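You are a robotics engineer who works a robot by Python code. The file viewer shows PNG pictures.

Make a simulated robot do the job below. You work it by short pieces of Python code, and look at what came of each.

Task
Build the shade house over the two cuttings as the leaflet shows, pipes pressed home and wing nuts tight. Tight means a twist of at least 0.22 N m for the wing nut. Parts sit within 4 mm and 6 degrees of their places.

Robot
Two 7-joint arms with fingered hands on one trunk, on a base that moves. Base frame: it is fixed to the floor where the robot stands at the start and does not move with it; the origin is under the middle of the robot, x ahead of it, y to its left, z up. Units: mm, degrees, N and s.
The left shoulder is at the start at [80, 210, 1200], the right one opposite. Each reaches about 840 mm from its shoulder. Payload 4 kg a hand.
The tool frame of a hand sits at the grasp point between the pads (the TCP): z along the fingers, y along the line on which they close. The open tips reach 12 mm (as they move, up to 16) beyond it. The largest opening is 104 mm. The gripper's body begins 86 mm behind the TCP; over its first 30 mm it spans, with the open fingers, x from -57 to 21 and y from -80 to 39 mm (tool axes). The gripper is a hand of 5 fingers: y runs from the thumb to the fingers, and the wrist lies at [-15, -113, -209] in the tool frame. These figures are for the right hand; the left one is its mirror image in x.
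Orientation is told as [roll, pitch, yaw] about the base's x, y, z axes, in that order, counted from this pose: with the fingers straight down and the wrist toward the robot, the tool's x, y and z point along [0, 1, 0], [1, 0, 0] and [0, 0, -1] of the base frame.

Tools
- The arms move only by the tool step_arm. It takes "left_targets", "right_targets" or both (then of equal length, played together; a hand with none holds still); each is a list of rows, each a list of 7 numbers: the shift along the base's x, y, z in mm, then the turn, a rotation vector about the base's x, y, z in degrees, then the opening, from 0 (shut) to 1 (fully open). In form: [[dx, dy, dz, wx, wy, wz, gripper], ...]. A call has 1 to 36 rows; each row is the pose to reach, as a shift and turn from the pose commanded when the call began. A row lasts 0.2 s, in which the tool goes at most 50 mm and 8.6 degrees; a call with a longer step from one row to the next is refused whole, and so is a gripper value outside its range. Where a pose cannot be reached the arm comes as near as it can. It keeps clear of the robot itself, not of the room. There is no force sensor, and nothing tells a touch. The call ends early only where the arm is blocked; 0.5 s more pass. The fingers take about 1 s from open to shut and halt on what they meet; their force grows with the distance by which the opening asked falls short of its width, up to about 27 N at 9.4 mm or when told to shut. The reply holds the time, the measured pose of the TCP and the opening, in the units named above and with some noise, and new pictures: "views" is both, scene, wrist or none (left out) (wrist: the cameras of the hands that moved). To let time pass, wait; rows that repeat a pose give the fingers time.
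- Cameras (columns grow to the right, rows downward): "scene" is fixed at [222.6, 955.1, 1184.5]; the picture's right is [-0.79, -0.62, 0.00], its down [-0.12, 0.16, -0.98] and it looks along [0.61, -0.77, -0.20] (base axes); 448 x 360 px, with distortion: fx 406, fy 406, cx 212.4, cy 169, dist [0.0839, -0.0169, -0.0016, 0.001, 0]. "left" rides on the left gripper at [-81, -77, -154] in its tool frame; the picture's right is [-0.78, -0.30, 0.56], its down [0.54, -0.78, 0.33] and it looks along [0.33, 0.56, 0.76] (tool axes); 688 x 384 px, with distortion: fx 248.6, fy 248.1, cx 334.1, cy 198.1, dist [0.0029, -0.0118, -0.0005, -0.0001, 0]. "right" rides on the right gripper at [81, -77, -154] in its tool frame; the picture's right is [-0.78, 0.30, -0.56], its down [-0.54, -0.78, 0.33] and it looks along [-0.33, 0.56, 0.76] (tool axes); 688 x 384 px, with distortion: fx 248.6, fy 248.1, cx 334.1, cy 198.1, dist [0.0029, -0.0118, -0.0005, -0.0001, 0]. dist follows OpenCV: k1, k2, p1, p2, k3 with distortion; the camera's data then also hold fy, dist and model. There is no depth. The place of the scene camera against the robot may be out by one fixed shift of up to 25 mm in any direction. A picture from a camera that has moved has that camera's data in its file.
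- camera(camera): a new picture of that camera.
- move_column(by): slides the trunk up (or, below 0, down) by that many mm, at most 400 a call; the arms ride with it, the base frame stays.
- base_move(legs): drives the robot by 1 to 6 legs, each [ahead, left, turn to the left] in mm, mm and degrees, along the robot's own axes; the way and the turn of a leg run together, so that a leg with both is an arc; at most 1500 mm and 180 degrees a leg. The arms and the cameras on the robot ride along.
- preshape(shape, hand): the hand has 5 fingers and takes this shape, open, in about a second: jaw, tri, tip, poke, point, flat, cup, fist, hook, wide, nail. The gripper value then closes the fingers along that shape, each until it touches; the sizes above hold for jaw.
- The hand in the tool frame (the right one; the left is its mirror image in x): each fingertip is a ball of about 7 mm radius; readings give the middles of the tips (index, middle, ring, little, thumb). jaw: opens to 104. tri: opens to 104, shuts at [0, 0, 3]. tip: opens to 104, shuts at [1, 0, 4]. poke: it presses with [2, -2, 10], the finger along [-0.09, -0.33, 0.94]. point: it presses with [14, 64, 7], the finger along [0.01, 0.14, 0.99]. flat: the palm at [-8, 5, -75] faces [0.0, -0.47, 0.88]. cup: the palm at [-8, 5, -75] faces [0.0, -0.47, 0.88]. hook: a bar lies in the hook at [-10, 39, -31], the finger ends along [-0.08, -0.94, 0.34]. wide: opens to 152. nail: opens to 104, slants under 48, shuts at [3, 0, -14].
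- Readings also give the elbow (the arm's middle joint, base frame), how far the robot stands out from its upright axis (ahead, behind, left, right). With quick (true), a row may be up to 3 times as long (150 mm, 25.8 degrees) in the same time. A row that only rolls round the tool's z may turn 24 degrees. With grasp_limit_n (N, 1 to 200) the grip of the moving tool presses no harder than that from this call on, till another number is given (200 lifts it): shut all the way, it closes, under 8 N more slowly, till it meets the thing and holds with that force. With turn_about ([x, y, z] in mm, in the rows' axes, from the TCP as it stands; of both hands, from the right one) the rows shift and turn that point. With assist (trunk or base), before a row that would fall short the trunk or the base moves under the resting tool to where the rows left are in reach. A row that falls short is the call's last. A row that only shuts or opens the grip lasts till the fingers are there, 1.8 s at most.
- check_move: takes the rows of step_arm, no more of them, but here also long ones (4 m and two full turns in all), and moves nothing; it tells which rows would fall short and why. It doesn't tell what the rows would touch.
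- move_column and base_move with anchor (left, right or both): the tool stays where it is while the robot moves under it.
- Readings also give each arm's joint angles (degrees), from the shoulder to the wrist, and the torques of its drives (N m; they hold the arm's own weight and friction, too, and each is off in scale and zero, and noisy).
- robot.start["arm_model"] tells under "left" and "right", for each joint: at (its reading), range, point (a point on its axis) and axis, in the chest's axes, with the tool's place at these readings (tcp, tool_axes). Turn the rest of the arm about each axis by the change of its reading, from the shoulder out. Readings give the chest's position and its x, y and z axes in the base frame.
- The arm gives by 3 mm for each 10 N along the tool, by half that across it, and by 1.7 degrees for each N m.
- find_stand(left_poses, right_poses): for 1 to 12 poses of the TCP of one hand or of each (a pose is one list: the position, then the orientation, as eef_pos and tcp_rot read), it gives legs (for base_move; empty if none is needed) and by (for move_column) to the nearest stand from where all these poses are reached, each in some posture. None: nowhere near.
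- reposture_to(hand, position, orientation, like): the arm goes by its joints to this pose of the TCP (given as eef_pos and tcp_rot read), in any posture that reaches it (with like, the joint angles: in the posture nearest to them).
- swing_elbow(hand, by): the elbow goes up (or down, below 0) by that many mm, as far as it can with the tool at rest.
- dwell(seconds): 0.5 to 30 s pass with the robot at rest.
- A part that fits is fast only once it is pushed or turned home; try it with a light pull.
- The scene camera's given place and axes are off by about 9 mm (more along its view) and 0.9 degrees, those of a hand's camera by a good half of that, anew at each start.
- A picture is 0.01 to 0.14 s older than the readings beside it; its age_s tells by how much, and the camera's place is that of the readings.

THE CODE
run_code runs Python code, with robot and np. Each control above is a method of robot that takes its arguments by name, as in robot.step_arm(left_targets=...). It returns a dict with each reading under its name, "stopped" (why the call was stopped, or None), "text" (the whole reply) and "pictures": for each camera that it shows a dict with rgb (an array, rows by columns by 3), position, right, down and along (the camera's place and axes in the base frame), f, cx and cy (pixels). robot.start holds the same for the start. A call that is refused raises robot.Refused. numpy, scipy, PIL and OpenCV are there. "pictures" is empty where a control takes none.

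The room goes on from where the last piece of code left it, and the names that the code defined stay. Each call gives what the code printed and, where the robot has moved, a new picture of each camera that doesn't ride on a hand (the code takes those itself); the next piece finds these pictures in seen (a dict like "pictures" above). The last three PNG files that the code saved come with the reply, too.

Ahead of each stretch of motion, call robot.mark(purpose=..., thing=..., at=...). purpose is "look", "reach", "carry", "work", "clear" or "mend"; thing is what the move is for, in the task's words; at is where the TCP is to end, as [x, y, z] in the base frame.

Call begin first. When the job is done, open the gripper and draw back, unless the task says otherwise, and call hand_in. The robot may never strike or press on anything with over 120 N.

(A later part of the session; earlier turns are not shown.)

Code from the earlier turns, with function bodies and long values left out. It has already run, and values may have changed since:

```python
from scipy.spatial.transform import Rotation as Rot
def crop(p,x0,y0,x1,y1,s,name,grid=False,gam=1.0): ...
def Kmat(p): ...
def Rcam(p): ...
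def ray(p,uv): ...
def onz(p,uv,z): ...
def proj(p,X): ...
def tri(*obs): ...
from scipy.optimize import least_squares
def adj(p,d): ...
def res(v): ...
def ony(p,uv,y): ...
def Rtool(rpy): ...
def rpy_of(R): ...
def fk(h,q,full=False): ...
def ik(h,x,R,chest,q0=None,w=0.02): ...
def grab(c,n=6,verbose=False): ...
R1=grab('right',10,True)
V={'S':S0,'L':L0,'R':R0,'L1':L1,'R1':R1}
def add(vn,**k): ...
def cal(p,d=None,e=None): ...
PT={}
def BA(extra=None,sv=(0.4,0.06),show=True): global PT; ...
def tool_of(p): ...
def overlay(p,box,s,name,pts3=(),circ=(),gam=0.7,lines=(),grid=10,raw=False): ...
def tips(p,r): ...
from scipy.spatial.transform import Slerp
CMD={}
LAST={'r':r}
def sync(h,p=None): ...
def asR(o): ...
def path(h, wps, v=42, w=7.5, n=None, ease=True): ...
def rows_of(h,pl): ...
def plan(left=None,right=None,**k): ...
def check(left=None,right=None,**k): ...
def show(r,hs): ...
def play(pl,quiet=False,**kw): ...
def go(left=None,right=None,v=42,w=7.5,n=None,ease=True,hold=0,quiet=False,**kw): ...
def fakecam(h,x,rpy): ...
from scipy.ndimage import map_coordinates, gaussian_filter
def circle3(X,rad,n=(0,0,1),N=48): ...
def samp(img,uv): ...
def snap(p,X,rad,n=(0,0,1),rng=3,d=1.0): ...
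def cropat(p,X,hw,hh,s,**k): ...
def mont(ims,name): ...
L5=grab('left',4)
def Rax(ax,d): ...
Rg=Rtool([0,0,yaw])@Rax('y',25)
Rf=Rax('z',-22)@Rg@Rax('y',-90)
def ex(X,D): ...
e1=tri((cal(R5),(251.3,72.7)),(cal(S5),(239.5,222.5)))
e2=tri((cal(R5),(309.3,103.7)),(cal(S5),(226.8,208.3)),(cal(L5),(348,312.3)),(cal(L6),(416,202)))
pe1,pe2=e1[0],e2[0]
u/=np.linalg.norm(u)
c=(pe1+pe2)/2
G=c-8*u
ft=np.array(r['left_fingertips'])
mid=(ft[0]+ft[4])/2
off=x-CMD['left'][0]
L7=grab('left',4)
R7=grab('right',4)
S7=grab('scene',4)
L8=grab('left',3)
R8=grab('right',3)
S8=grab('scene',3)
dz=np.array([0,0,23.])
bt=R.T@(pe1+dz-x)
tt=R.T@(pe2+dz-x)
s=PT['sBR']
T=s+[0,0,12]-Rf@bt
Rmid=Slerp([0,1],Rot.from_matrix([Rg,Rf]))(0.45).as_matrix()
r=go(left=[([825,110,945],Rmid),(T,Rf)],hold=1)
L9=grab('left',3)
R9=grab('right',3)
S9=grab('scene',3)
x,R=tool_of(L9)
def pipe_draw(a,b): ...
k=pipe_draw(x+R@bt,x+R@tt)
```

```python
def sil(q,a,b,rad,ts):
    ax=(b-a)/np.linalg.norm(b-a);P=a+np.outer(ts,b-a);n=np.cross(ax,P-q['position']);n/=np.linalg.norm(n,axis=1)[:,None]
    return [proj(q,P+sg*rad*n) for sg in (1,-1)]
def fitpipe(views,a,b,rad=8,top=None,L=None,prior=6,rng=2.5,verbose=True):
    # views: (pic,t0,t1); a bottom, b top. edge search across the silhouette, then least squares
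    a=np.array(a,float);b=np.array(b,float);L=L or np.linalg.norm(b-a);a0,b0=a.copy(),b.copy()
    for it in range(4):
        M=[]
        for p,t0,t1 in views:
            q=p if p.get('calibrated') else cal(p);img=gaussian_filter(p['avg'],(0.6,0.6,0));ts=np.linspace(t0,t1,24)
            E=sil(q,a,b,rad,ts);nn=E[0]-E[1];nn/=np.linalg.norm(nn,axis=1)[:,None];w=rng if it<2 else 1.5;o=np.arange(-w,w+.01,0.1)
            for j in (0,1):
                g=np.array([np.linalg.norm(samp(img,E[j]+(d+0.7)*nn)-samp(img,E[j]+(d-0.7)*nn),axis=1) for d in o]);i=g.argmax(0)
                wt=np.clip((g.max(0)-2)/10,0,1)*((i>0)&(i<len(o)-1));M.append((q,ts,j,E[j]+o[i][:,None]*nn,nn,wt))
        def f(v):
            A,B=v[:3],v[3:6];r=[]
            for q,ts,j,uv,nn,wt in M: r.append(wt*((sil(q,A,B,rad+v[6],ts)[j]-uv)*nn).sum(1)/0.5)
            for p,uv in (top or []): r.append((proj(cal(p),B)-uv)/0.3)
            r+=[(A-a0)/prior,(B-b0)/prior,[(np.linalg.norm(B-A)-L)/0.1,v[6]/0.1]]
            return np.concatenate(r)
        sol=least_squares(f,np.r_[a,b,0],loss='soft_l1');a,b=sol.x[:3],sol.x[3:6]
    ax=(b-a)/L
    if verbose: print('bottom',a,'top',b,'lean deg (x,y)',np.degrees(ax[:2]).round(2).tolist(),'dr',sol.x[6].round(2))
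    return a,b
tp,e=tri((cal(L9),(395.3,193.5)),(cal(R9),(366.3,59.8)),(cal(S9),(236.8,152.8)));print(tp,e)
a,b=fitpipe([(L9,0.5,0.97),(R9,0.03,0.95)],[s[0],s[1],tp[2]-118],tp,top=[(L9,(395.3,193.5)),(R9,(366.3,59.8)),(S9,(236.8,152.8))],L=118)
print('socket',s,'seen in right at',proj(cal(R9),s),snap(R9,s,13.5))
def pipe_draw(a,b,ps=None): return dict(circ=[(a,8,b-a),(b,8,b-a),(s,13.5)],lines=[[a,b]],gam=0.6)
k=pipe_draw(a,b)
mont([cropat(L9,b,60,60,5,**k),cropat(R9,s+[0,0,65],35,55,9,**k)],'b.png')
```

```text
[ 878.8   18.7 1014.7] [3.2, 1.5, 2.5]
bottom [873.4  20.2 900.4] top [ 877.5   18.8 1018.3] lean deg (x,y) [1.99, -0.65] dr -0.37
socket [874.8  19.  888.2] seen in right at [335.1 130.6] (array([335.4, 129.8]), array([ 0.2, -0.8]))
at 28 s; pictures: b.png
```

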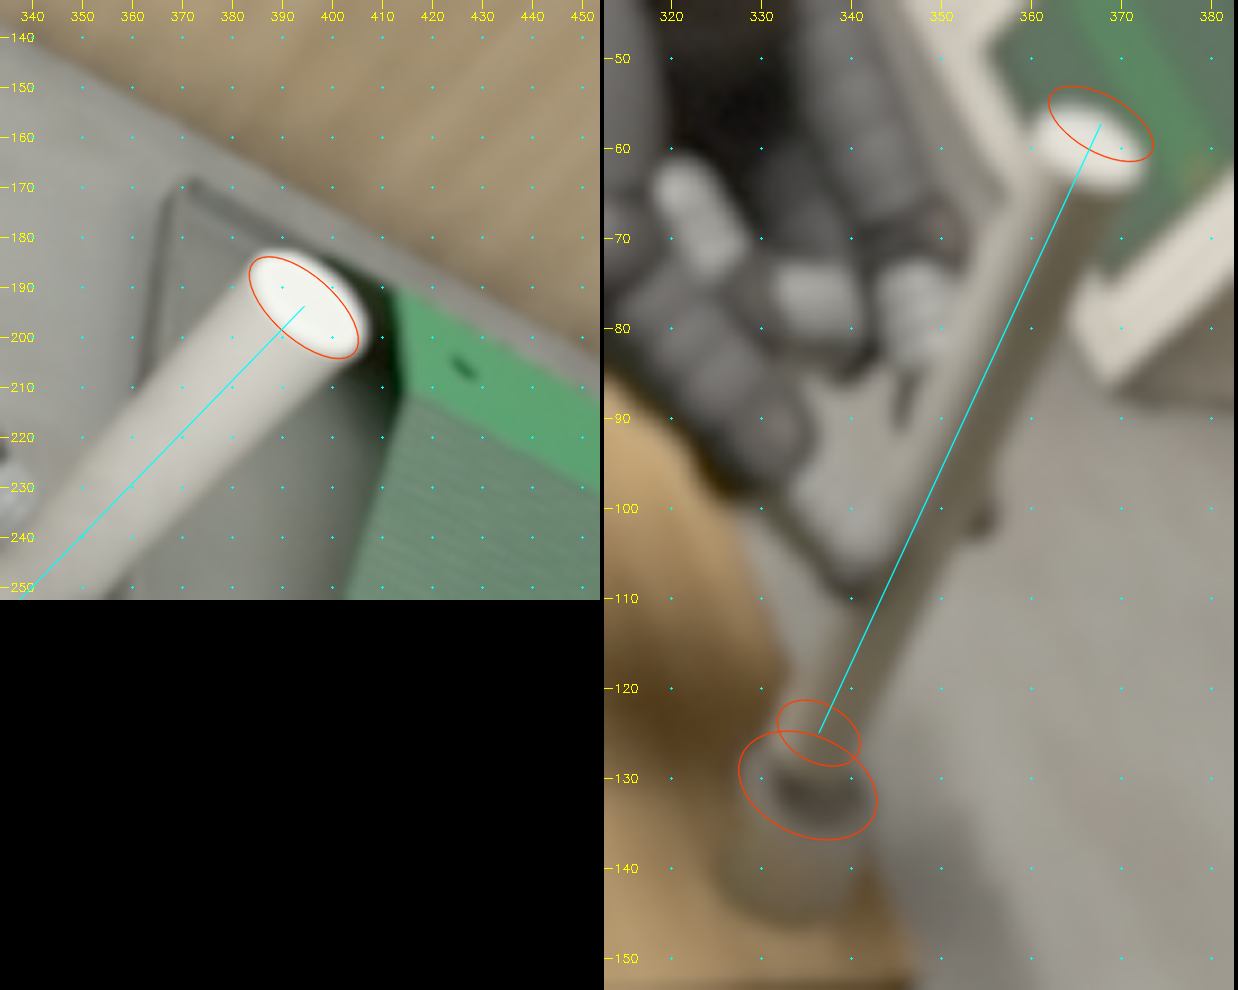

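```python
crop(L9,350,160,480,384,5,'a.png',grid=10,gam=0.7)
crop(L5,360,70,580,250,6,'b.png',grid=10,gam=0.7)
mont([crop(R1,300,140,430,340,5,None,grid=10,gam=0.6),crop(R9,400,140,500,220,7,None,grid=10,gam=0.6)],'c.png')
```

```text
at 28 s; pictures: a.png, b.png, c.png
```

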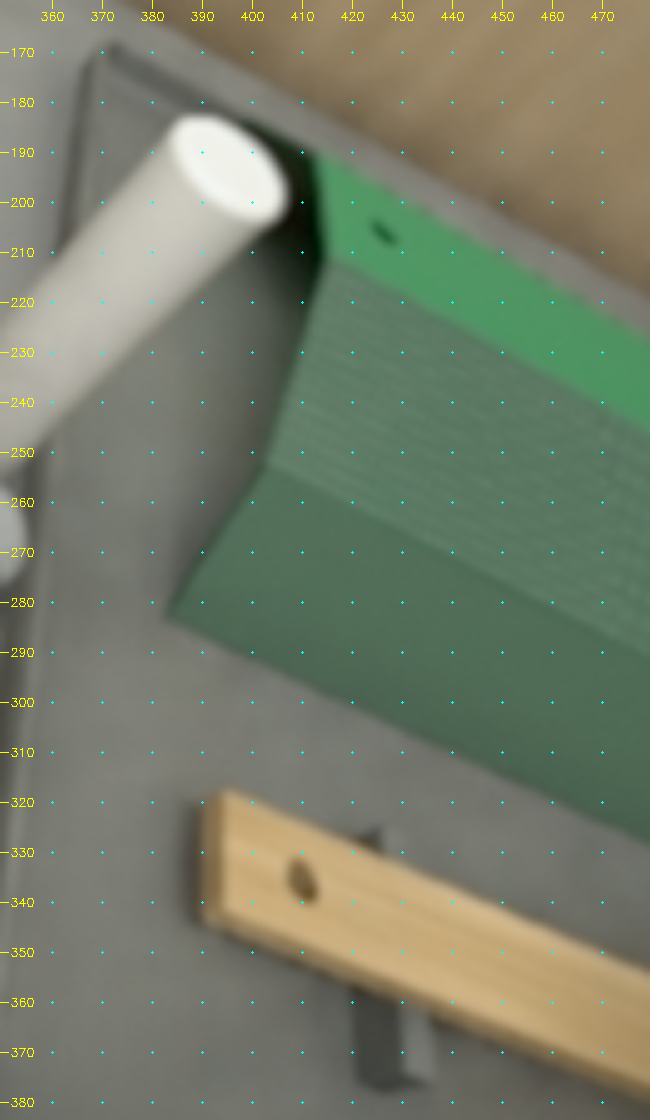

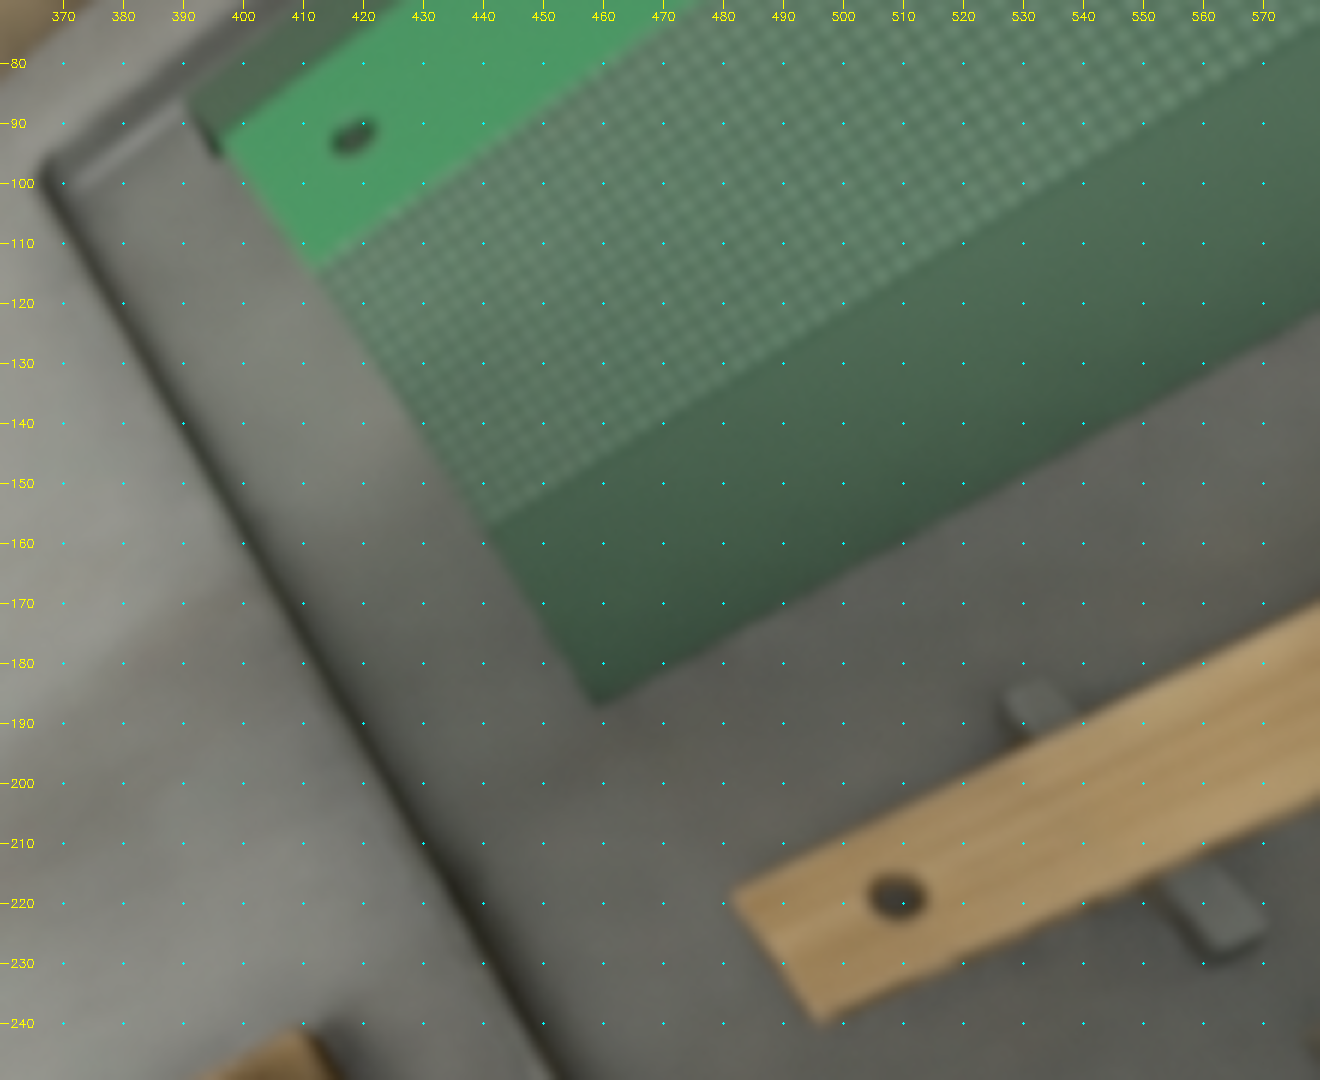

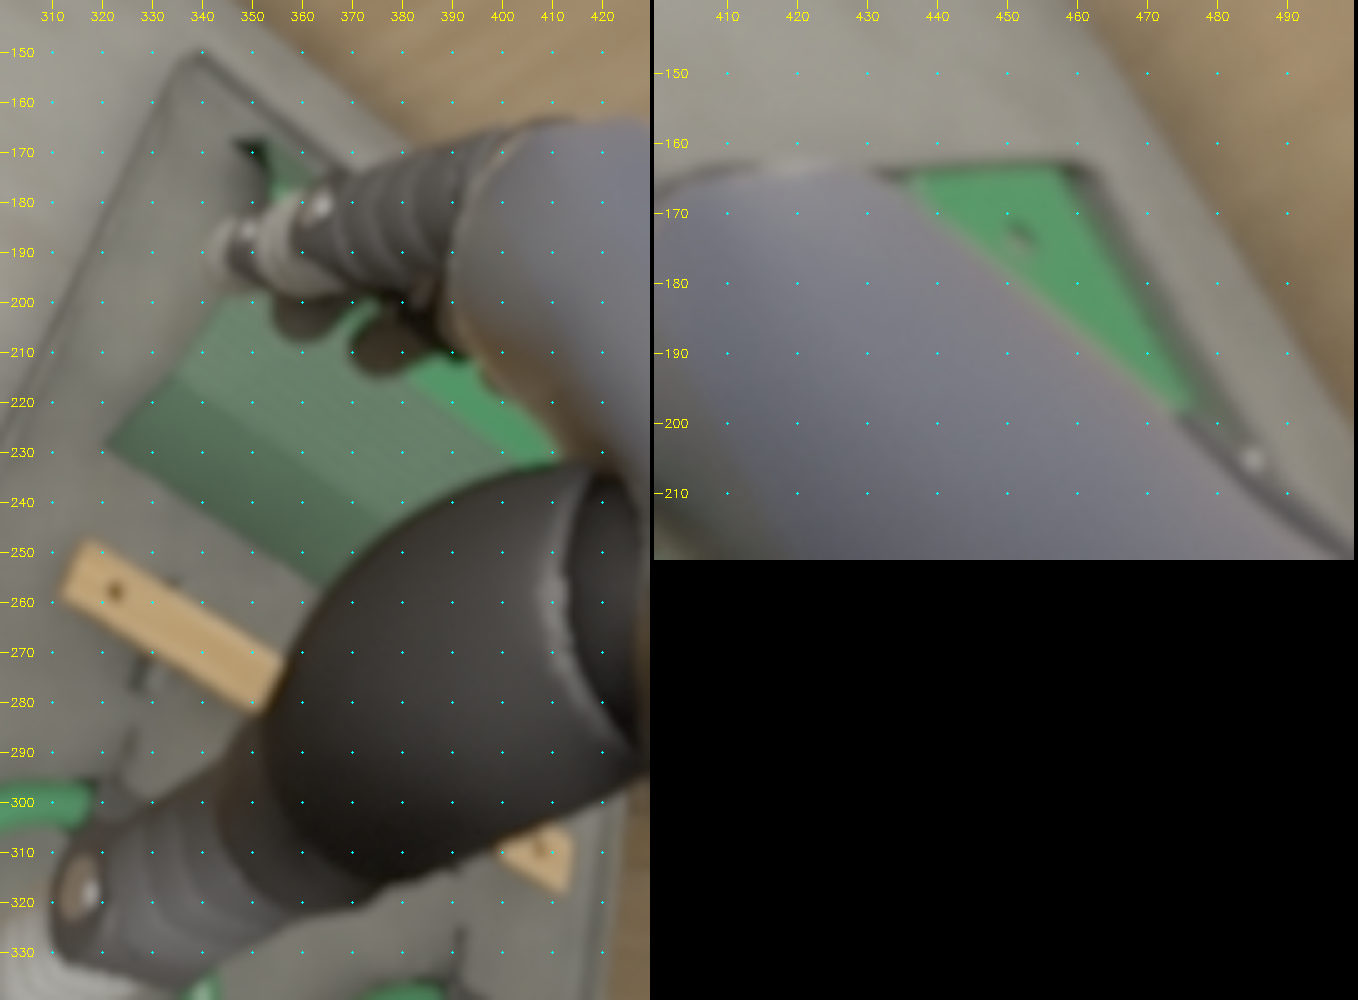

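```python
V['L9']=L9;V['R9']=R9
add('L9',rh1=(426.2,206.1),roofc=(382.3,283),bat1=(409.9,335.8),rr1=(414.6,211),rk1=(403,252.5),batc1=(394.5,317),batc2=(393.5,342),tp9=(395.3,193.5))
add('L5',rh1=(418.4,92.2),roofc=(459,187.6),bat1=(508.9,218.9),rr1=(412,115),rk1=(441,158),batc1=(481,219),batc2=(496,240.5))
add('R1',roofc=(320,228.3),batc1=(317,247),batc2=(311.5,258.5))
add('R',rh1=(347.6,80.6))
add('R9',rh1=(451.9,173.3),tp9=(366.3,59.8),sFR=snap(R9,PT['sFR'],9.5)[0],ring2=snap(R9,PT['ring2'],28)[0])
add('S',tp9=(236.8,152.8))
BA(ex)
s=PT['sBR'];tp=PT['tp9']
a,b=fitpipe([(L9,0.5,0.97),(R9,0.03,0.95)],[s[0],s[1],tp[2]-118],tp,top=[(L9,(395.3,193.5)),(R9,(366.3,59.8)),(S9,(236.8,152.8))],L=118)
print('socket',s)
k=pipe_draw(a,b)
mont([cropat(L9,b,60,60,5,**k),cropat(R9,s+[0,0,65],35,55,9,**k)],'b.png')
```

```text
S rms 0.38 [('roofc', [-1.5, -0.0])]
L rms 0.37 [('cFL', [-0.9, 1.2])]
R rms 0.26 []
L1 rms 0.34 [('sBL', [-0.0, -0.9]), ('cFL', [1.0, -0.2])]
R1 rms 0.28 []
L2 rms 0.07 []
R2 rms 0.27 []
L5 rms 0.12 []
L6 rms 0.16 []
L9 rms 0.13 []
R9 rms 0.55 [('ring2', [-0.4, 1.2])]
scene [-7.4, -14.38, -3.35, 0.23, -0.12, 0.14] [2.71, 3.13, 2.17, 0.17, 0.14, 0.17]
left [-0.78, -7.49, 1.32, -0.75, -0.36, 0.26] [0.73, 0.83, 0.63, 0.09, 0.09, 0.09]
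right [0.73, -4.35, -9.52, 0.26, 0.07, 0.09] [1.09, 1.07, 0.86, 0.1, 0.12, 0.09]
{'L5': [-0.01, -0.06, 0.07, -0.01, -0.0, -0.0], 'L6': [0.25, -0.02, 0.07, -0.0, -0.01, 0.02], 'L9': [-0.0, 0.03, -0.15, 0.01, 0.01, -0.0], 'R9': [-0.21, 0.05, -0.05, -0.01, 0.04, 0.02]}
bat1 [ 870.3 -101.5  877.8] [0.8 0.8 1. ]
batc1 [882.2 -81.2 879.7] [0.9 0.8 1.2]
batc2 [858.  -80.7 877.2] [0.8 0.7 1.2]
cBL [896.5 295.  865.7] [1.  0.8 0.9]
cFL [706.1 290.  865.7] [0.8 0.8 0.9]
cFR [713.   -7.8 865.7] [0.8 0.8 0.8]
leafBR [1030.4  193.3  853.8] [1.1 0.7 1.1]
nut1 [791.  466.8 864.1] [0.9 0.7 1.1]
nut2 [727.  462.6 864.3] [1.  1.  1.1]
p1 [897.7 388.8 973.2] [0.8 0.6 0.8]
p2 [897.9 458.9 973.3] [0.8 0.6 0.9]
p3 [898.  529.1 973.2] [0.9 0.7 0.9]
p4 [898.1 598.8 973.1] [0.9 0.8 0.9]
pot1 [812.1 393.  913.4] [1.  0.8 1. ]
pot2 [838.6 567.5 913.2] [0.9 0.8 1. ]
rh1 [1029.6 -105.3  927.3] [1.3 0.7 1. ]
ring1 [802.7 191.8 872.6] [0.8 0.7 0.7]
ring2 [804.8  95.9 872.7] [0.7 0.7 0.7]
rk1 [957.4 -84.4 896.7] [1.2 0.8 1.2]
roofc [934.  -83.6 854.5] [1.  0.8 1.2]
rr1 [1009.9  -85.4  924.4] [1.5 0.8 1.2]
sBL [871.5 270.1 892.7] [0.8 0.7 0.7]
sBR [876.8  20.4 892.8] [0.7 0.6 0.7]
sFL [731.3 267.2 892.8] [0.8 0.7 0.7]
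sFR [736.6  17.4 892.6] [0.7 0.7 0.7]
tp9 [ 879.5   22.5 1017.7] [0.9 0.7 0.6]
bottom [876.1  24.3 899.8] top [ 879.8   22.5 1017.7] lean deg (x,y) [1.8, -0.87] dr -0.17
socket [876.8  20.4 892.8]
at 28 s; pictures: b.png
```

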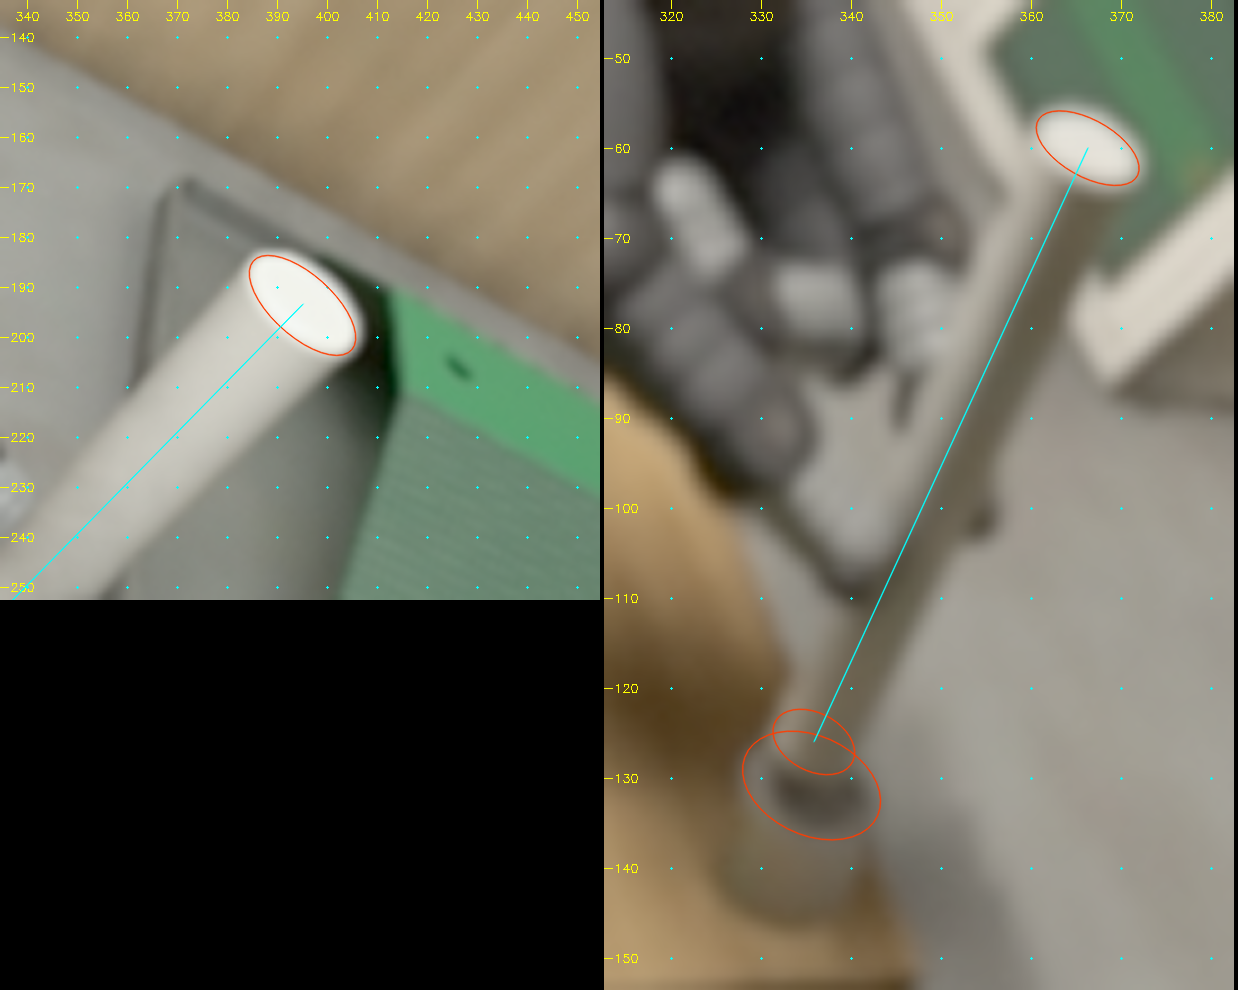

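```python
def align(h,pic,a,b,target):
    # commanded pose that puts the held pipe upright with its end a at target
    x,R=tool_of(pic);ax=(b-a)/np.linalg.norm(b-a);dR=Rot.from_rotvec(np.cross(ax,[0,0,1.])).as_matrix()
    xn=target+dR@(x-a);return CMD[h][0]+(xn-x),dR@CMD[h][1]
T,Rn=align('left',L9,a,b,s+[0,0,4]);print(T,rpy_of(Rn))
r=go(left=[(T,Rn)],n=2,ease=False,quiet=True)
r=go(left=[(T-[0,0,13],None)],n=4,ease=False);print(r['left_fingertips'])
L10=grab('left',3);R10=grab('right',3);S10=grab('scene',3)
print(tool_of(L10)[0]-CMD['left'][0])
a,b=fitpipe([(L10,0.5,0.97),(R10,0.15,0.95)],s-[0,0,9],s+[0,0,109],L=118)
k=pipe_draw(a,b)
mont([cropat(L10,b-[0,0,30],60,60,5,**k),cropat(R10,s+[0,0,55],35,55,9,**k)],'b.png')
```

```text
[871.1  23.  949.5] [-66.6  -1.2  28.9]
t=30.0 left pos [871.   24.  937.2] rot [-66.8  -1.1  28.9] open 8.2 err [-0.1  1.   0.7] q [ 17.  47. -87.  86. -20. -49. 149.] tq [-0.32, 9.6, 4.08, 4.65, -1.02, 0.46, 0.02]
[[-1.1, 13.3, 5.6], [8.7, -3.5, -54.0], [25.4, -6.1, -61.9], [35.3, -7.7, -68.8], [0.2, -13.3, 3.2]]
[-0.   0.7  0.5]
bottom [875.4  20.6 852.9] top [876.8  19.2 970.9] lean deg (x,y) [0.67, -0.67] dr -0.13
at 30 s; pictures: scene, b.png
```

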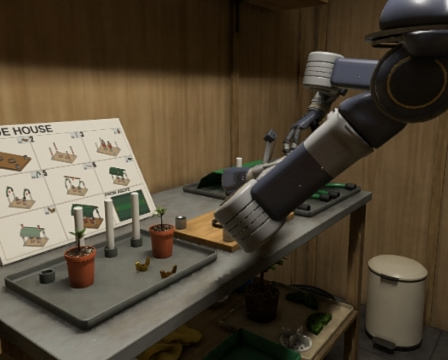

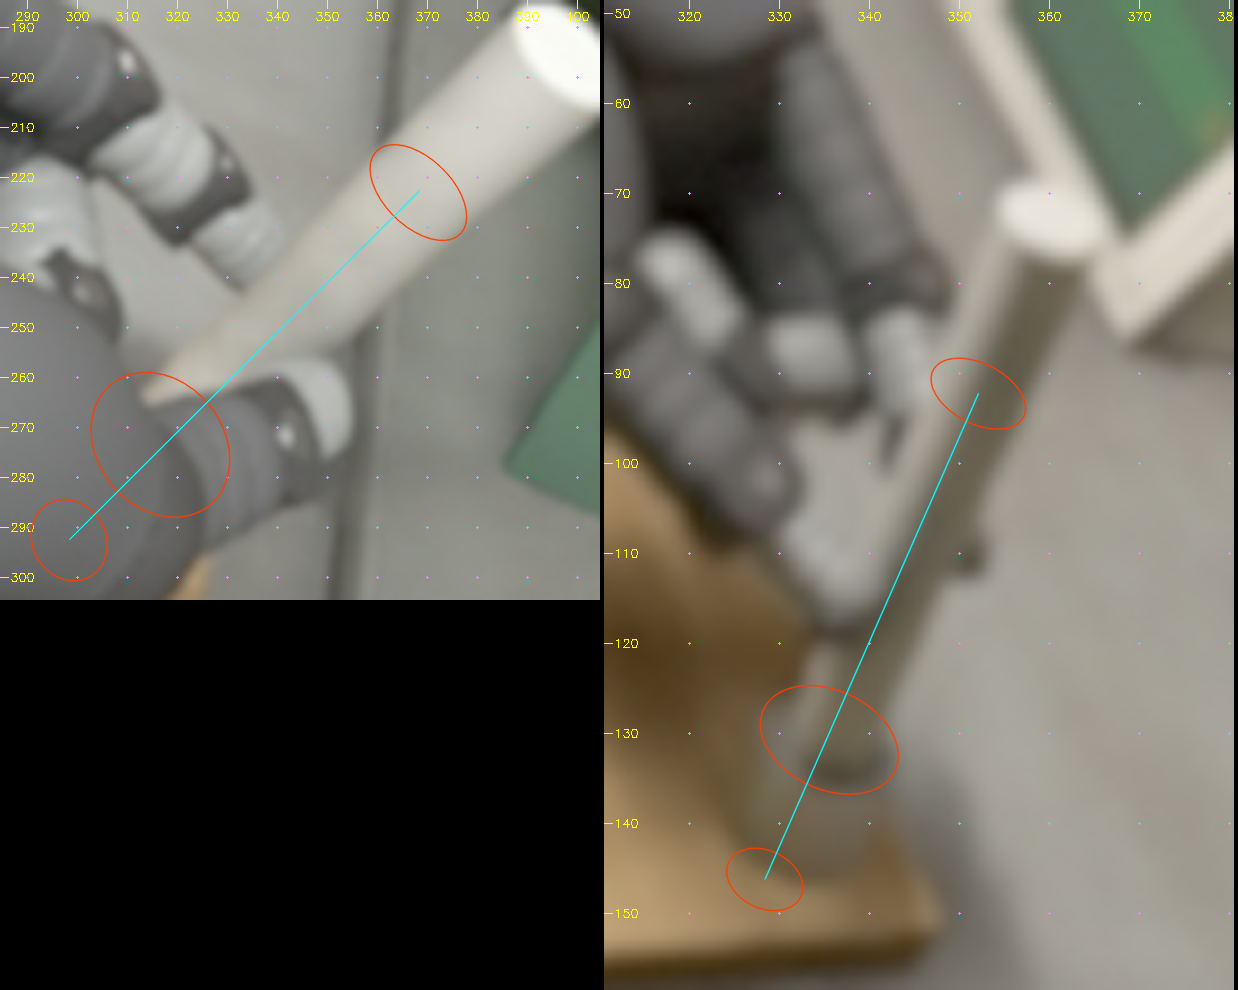

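```python
print(r['left_elbow'],r['chest position'],r['right_elbow'])
x,R,P,A=fk('left',r['left_joint angles'],True);print(P+r['chest position'],A[3])
overlay(S10,(180,100,400,280),5,'a.png',circ=[(np.array(r['left_elbow']),55,None)],gam=0.7);
```

```text
[574.1, 422.8, 994.4] [294.4, 130.5, 1199.3] [670.9, -59.3, 1238.3]
[[ 371.4  338.7 1269.9]
 [ 371.6  338.8 1199.9]
 [ 434.4  358.6 1138.6]
 [ 574.5  423.5  994.7]
 [ 597.3  329.  1007.4]
 [ 674.4  140.2 1005.4]
 [ 736.6  115.8  984.6]] [-0.6 -0.3 -0.7]
at 30 s; pictures: a.png
```

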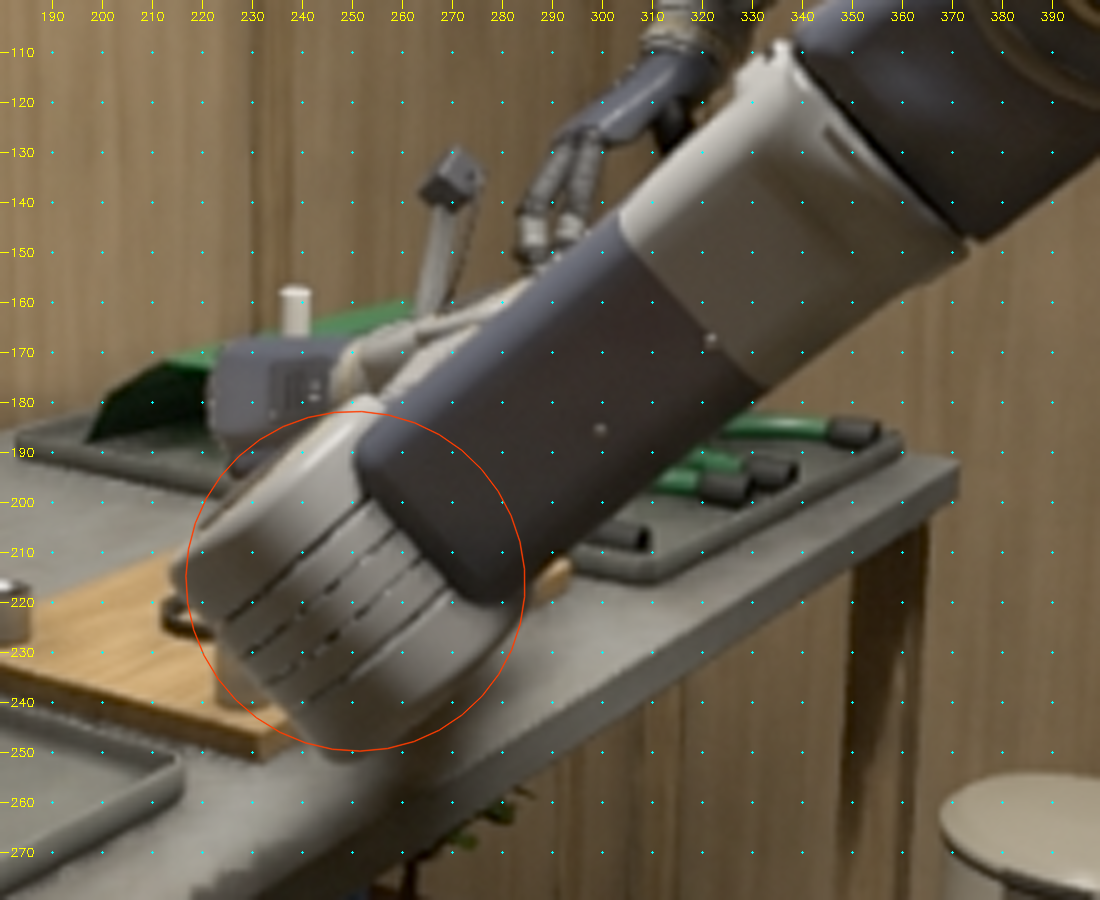

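```python
robot.mark(purpose='work',thing='press the first pipe home',at=(CMD['left'][0]-[0,0,17]).tolist())
r=go(left=[(CMD['left'][0]-[0,0,17],None)],n=5,ease=False);print(r['left_fingertips'])
L11=grab('left',3);R11=grab('right',3);S11=grab('scene',3)
print(tool_of(L11)[0]-CMD['left'][0])
def topz(p,xy,z0,rng=12,rad=8):
    # height of a pipe's top over xy, by the edge of its top face
    q=cal(p);img=gaussian_filter(p['avg'],(0.5,0.5,0));best=[]
    for z in np.arange(z0-rng,z0+rng,0.5):
        uv=proj(q,circle3([xy[0],xy[1],z],rad));t=np.roll(uv,-1,0)-np.roll(uv,1,0);nn=np.stack([t[:,1],-t[:,0]],1);nn/=np.linalg.norm(nn,axis=1)[:,None]
        if ((uv-uv.mean(0))*nn).sum()<0: nn=-nn
        best.append((np.mean((samp(img,uv-nn)-samp(img,uv+nn)).sum(1)),z))
    return max(best)[1]
zz=[topz(p,s,992) for p in (L11,R11)];print('top z',zz)
k=dict(circ=[([s[0],s[1],zz[0]],8),(s,13.5)],gam=0.6)
mont([cropat(L11,s+[0,0,70],60,60,5,**k),cropat(R11,s+[0,0,55],35,55,9,**k)],'b.png')
```

```text
t=31.4 left pos [871.6  23.7 920.1] rot [-66.9  -1.1  29. ] open 8.1 err [0.5 0.7 0.6] q [ 17.  43. -85.  84. -24. -46. 148.] tq [-1.03, 7.76, 2.66, 4.13, -0.53, 0.51, -0.04]
[[-1.1, 13.3, 5.6], [8.7, -3.5, -54.0], [25.4, -6.1, -61.9], [35.3, -7.7, -68.8], [-0.1, -12.0, 3.2]]
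[0.7 0.6 1.1]
top z [np.float64(987.5), np.float64(985.0)]
at 31 s; pictures: scene, b.png
```

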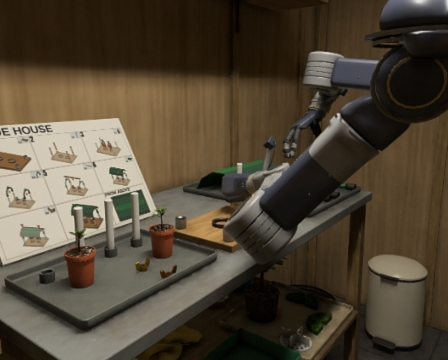

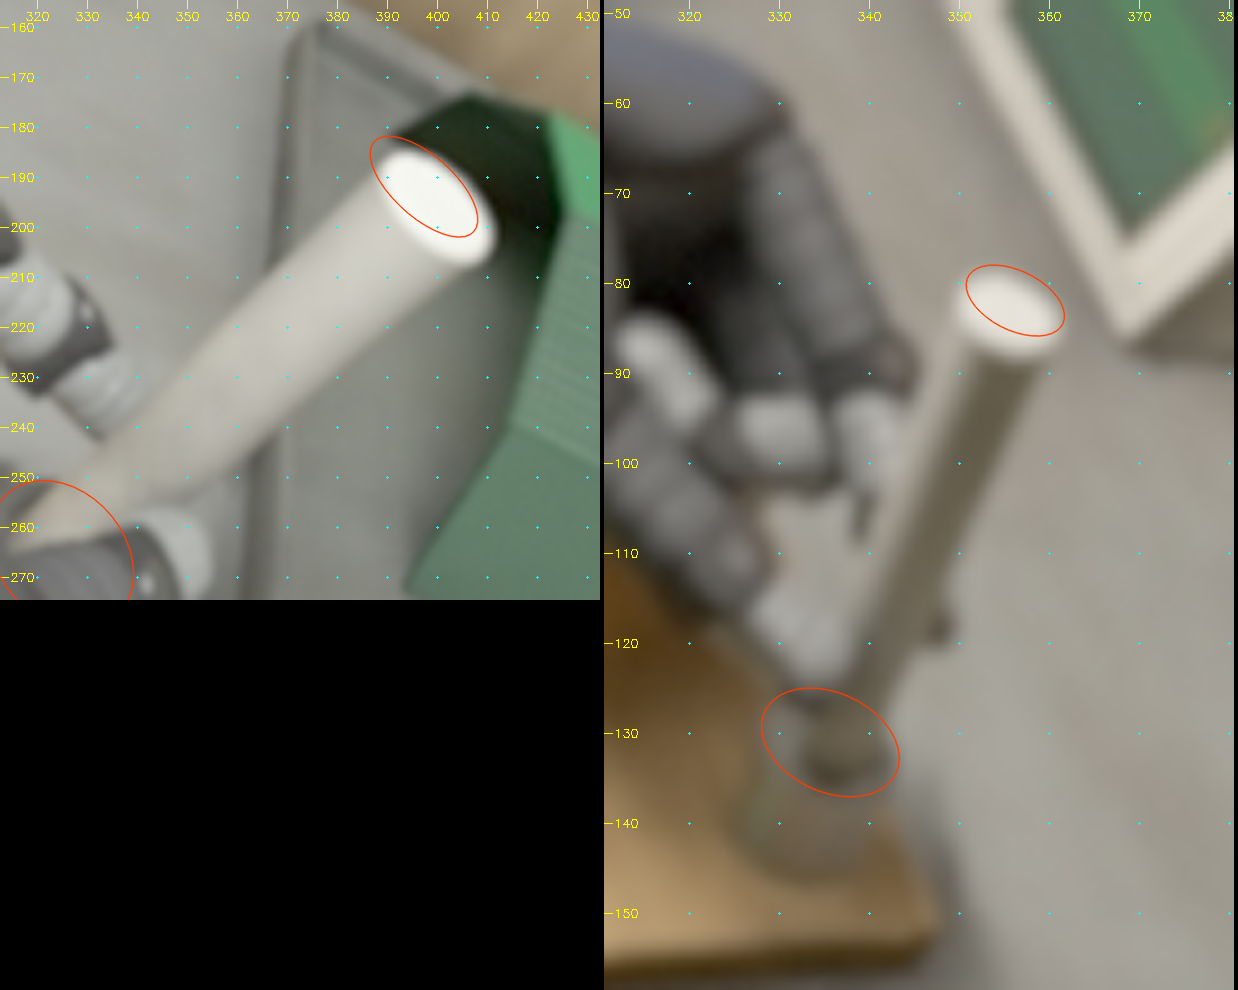

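```python
def toppt(ps,X):
    o=[(cal(p),snap(p,X,8,rng=5)[0]) for p in ps];return tri(*o),[u.round(1).tolist() for _,u in o]
print(toppt((L11,R11,S11),[s[0],s[1]-1,985]))
def jac_force(h,r,tq0):
    x,R,P,A=fk(h,r[h+'_joint angles'],True);J=np.cross(A,(x-P)/1000);d=np.array(r[h+'_joint torques'])-tq0
    return np.linalg.lstsq(J,d,rcond=None)[0]
tq0=np.array([-0.32,9.6,4.08,4.65,-1.02,0.46,0.02]);print('force',jac_force('left',r,tq0))
r=go(left=[(CMD['left'][0]-[0,0,7],None)],n=3,ease=False,grasp_limit_n=14);print(r['left_fingertips']);print('force',jac_force('left',r,tq0))
L12=grab('left',3);R12=grab('right',3);S12=grab('scene',3)
print(tool_of(L12)[0]-CMD['left'][0])
print(toppt((L12,R12,S12),[s[0],s[1]-1,984]))
k=dict(circ=[([s[0],s[1],985],8),(s,13.5)],gam=0.6)
mont([cropat(L12,s+[0,0,70],60,60,5,**k),cropat(R12,s+[0,0,55],35,55,9,**k)],'b.png')
```

```text
((array([874.9,  17.8, 987.8]), [0.8, 0.9, 1.3]), [[400.0, 195.3], [355.4, 83.4], [239.1, 162.5]])
force [-2.2  0.  -3. ]
t=32.3 left pos [873.1  24.7 917.2] rot [-67.3  -1.5  28.9] open 9.9 err [2.  1.7 4.7] q [ 17.  42. -84.  83. -25. -45. 149.] tq [-0.01, 4.41, -0.56, 1.46, 0.55, -0.27, -0.45]
[[-0.5, 12.9, 3.9], [8.7, -2.0, -58.6], [24.0, -4.1, -64.9], [37.4, -6.1, -69.9], [-1.4, -11.0, 1.5]]
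force [ -7.1   4.7 -10.3]
[0.6 1.8 6.9]
((array([878.1,  19.9, 987.6]), [0.8, 1.1, 1.4]), [[399.5, 189.4], [356.7, 83.0], [237.8, 162.5]])
at 32 s; pictures: scene, b.png
```

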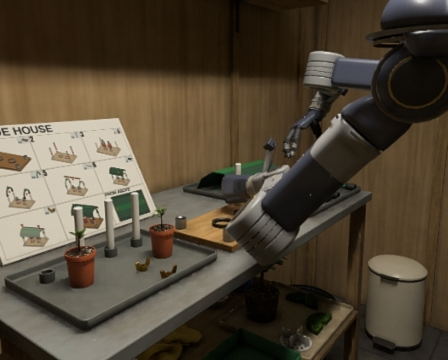

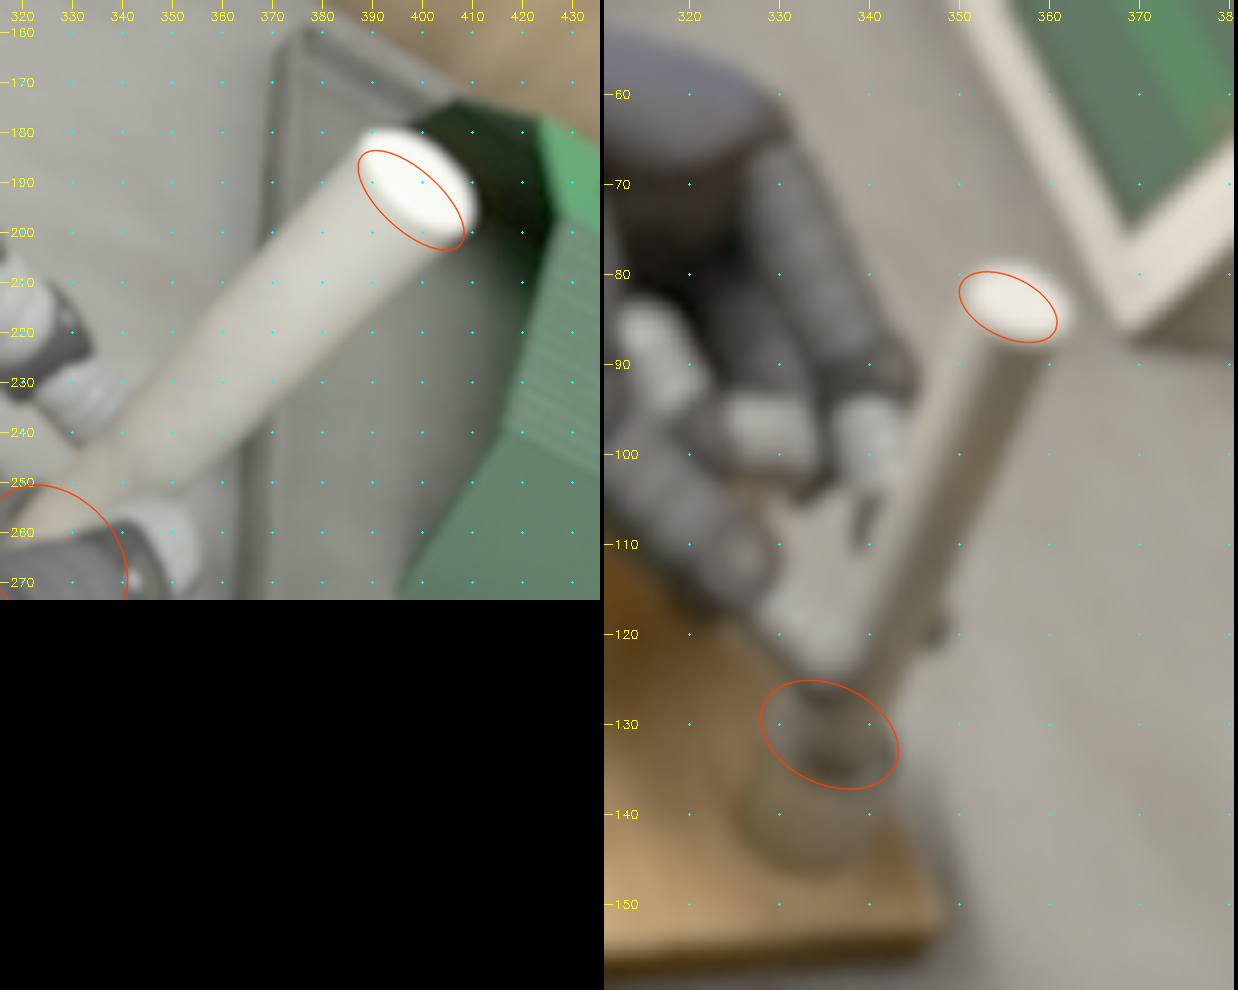

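```python
r=go(left=[(CMD['left'][0]+[0,0,13],None)],n=4,ease=False,grasp_limit_n=8);print(r['left_fingertips']);print('force',jac_force('left',r,tq0))
L13=grab('left',3);R13=grab('right',3);S13=grab('scene',3)
print(tool_of(L13)[0]-CMD['left'][0])
print(toppt((L13,R13,S13),[s[0],s[1]-1,990]))
k=dict(circ=[([s[0],s[1],987.6],8),(s,13.5)],gam=0.6)
mont([cropat(L13,s+[0,0,70],60,60,5,**k),cropat(R13,s+[0,0,55],35,55,9,**k)],'b.png')
```

```text
t=33.6 left pos [872.2  23.6 923.3] rot [-66.7  -1.1  29. ] open 9.2 err [ 1.1  0.6 -2.2] q [ 17.  43. -84.  85. -23. -46. 147.] tq [-0.27, 12.23, 5.67, 7.46, -1.68, 1.1, 0.19]
[[-1.4, 13.4, 4.3], [8.7, -2.0, -58.6], [24.0, -4.1, -64.9], [36.5, -6.5, -71.0], [0.7, -11.9, 3.3]]
force [-1.7  0.9  7.2]
[-0.3  1.1 -2.3]
((array([875.6,  20.2, 988.2]), [1.0, 0.4, 1.2]), [[395.0, 195.5], [355.4, 82.1], [238.4, 162.5]])
at 34 s; pictures: scene, b.png
```

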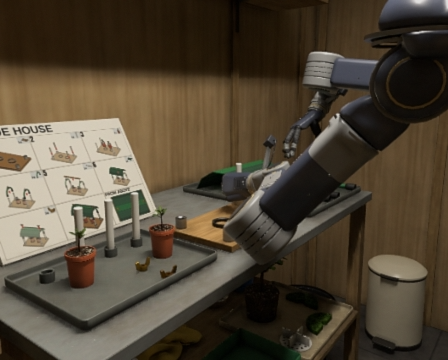

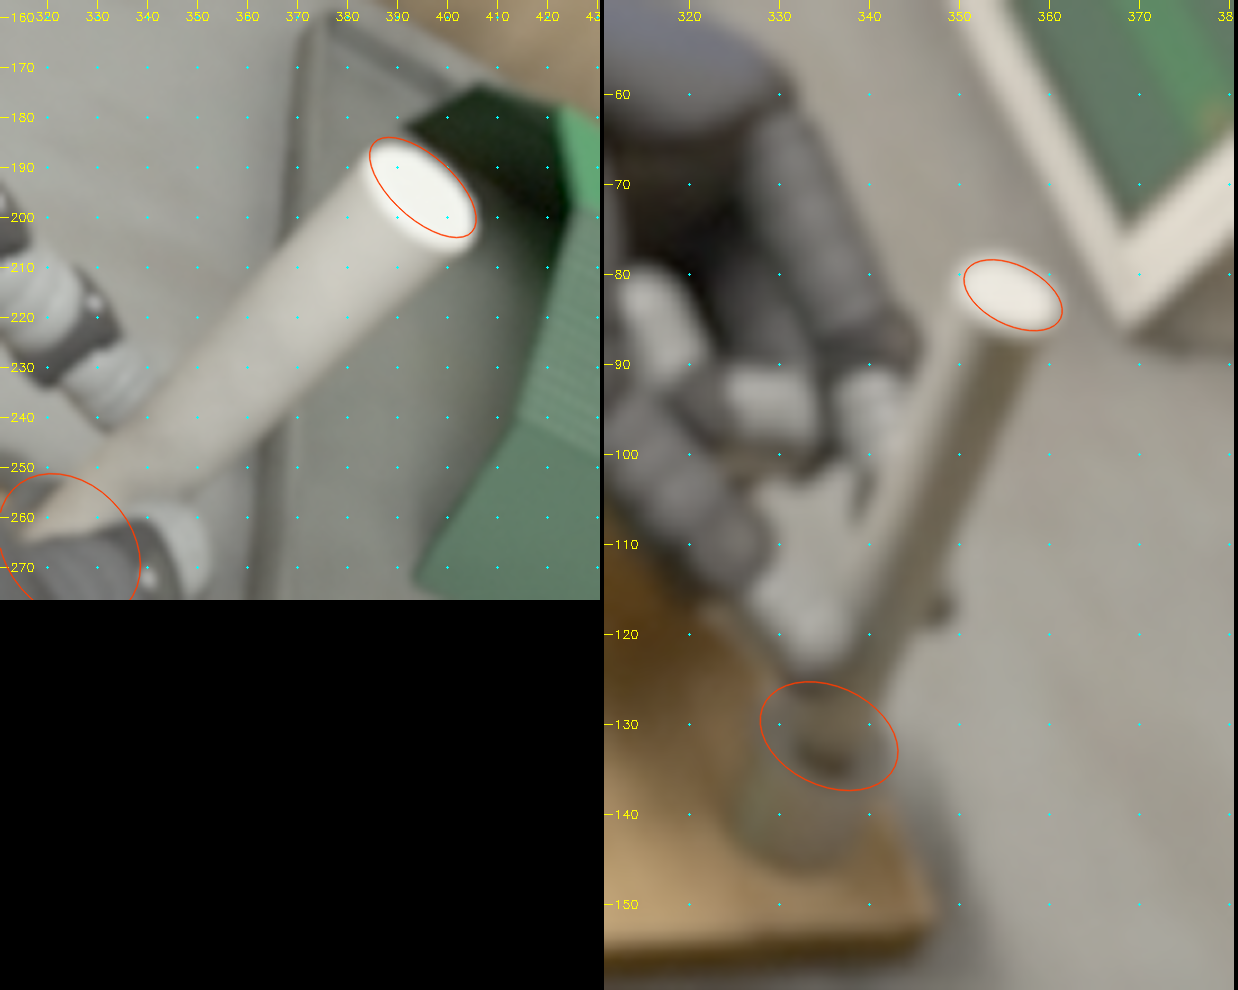

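```python
x,R=tool_of(L13)
robot.mark(purpose='clear',thing='first pipe',at=(x-40*R[:,2]).tolist())
r=go(left=[(x-[0,0,1],None,0.4)],n=2,ease=False,quiet=True)
p=PT['p3']
robot.mark(purpose='reach',thing='second pipe',at=[p[0],p[1],953])
Rm=Slerp([0,1],Rot.from_matrix([R,Rtool([0,0,0])]))
wp=[(x-45*R[:,2]+[0,0,10],None,0.5),([840,170,1030],Rm(0.5).as_matrix(),0.8),([880,420,1040],Rm(0.95).as_matrix(),1.0),([p[0]-1,p[1],1010],[0,0,0],1.0)]
check(left=wp)
r=go(left=wp)
r=robot.preshape(shape='tri',hand='left');LAST['r']=r;show(r,['left'])
L14=grab('left',3);R14=grab('right',3);S14=grab('scene',3)
print(tool_of(L14)[0]-CMD['left'][0],rpy_of(tool_of(L14)[1]))
for k in ('p1','p2','p3'): print(k,snap(L14,PT[k],8))
print(toppt((R14,S14),[s[0],s[1],988]))
overlay(L14,(0,0,688,384),2,'a.png',circ=[(PT[k],8) for k in ('p1','p2','p3')],grid=False,gam=0.9);
```

```text
16 rows: every row is in reach
left fingertips at the last pose, as now bent (base frame): [[925.0, 529.0, 1006.0], [895.0, 537.0, 1065.0], [892.0, 554.0, 1070.0], [891.0, 566.0, 1077.0], [871.0, 529.0, 1007.0]]
t=39.0 left pos [ 898.2  528.2 1010.9] rot [-0.2 -0.2 -0.3] open 104.3 err [ 1.2 -0.9  0.9] q [ 63.  92. -87.  73.  84. -56.  12.] tq [-0.17, 13.97, 5.15, 0.15, -0.17, 0.83, 0.07]
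t=39.9 left pos [ 898.2  528.3 1010.9] rot [-0.2 -0.2 -0.2] open 98.3 err [ 1.2 -0.8  0.9] q [ 63.  92. -87.  73.  84. -56.  12.] tq [0.03, 13.25, 5.32, 0.08, -0.14, 0.89, 0.06]
[ 1.  -0.4 -0.3] [-0.3  0.1 -0.1]
p1 (array([528.8, 164.2]), array([-1. , -0.1]))
p2 (array([433.7, 216.9]), array([-0.9, -0.2]))
p3 (array([360., 258.]), array([-0.2, -0.2]))
((array([876.8,  18.9, 987.9]), [1.2, 1.2]), [[355.8, 83.4], [238.1, 162.6]])
at 40 s; pictures: scene, a.png
```

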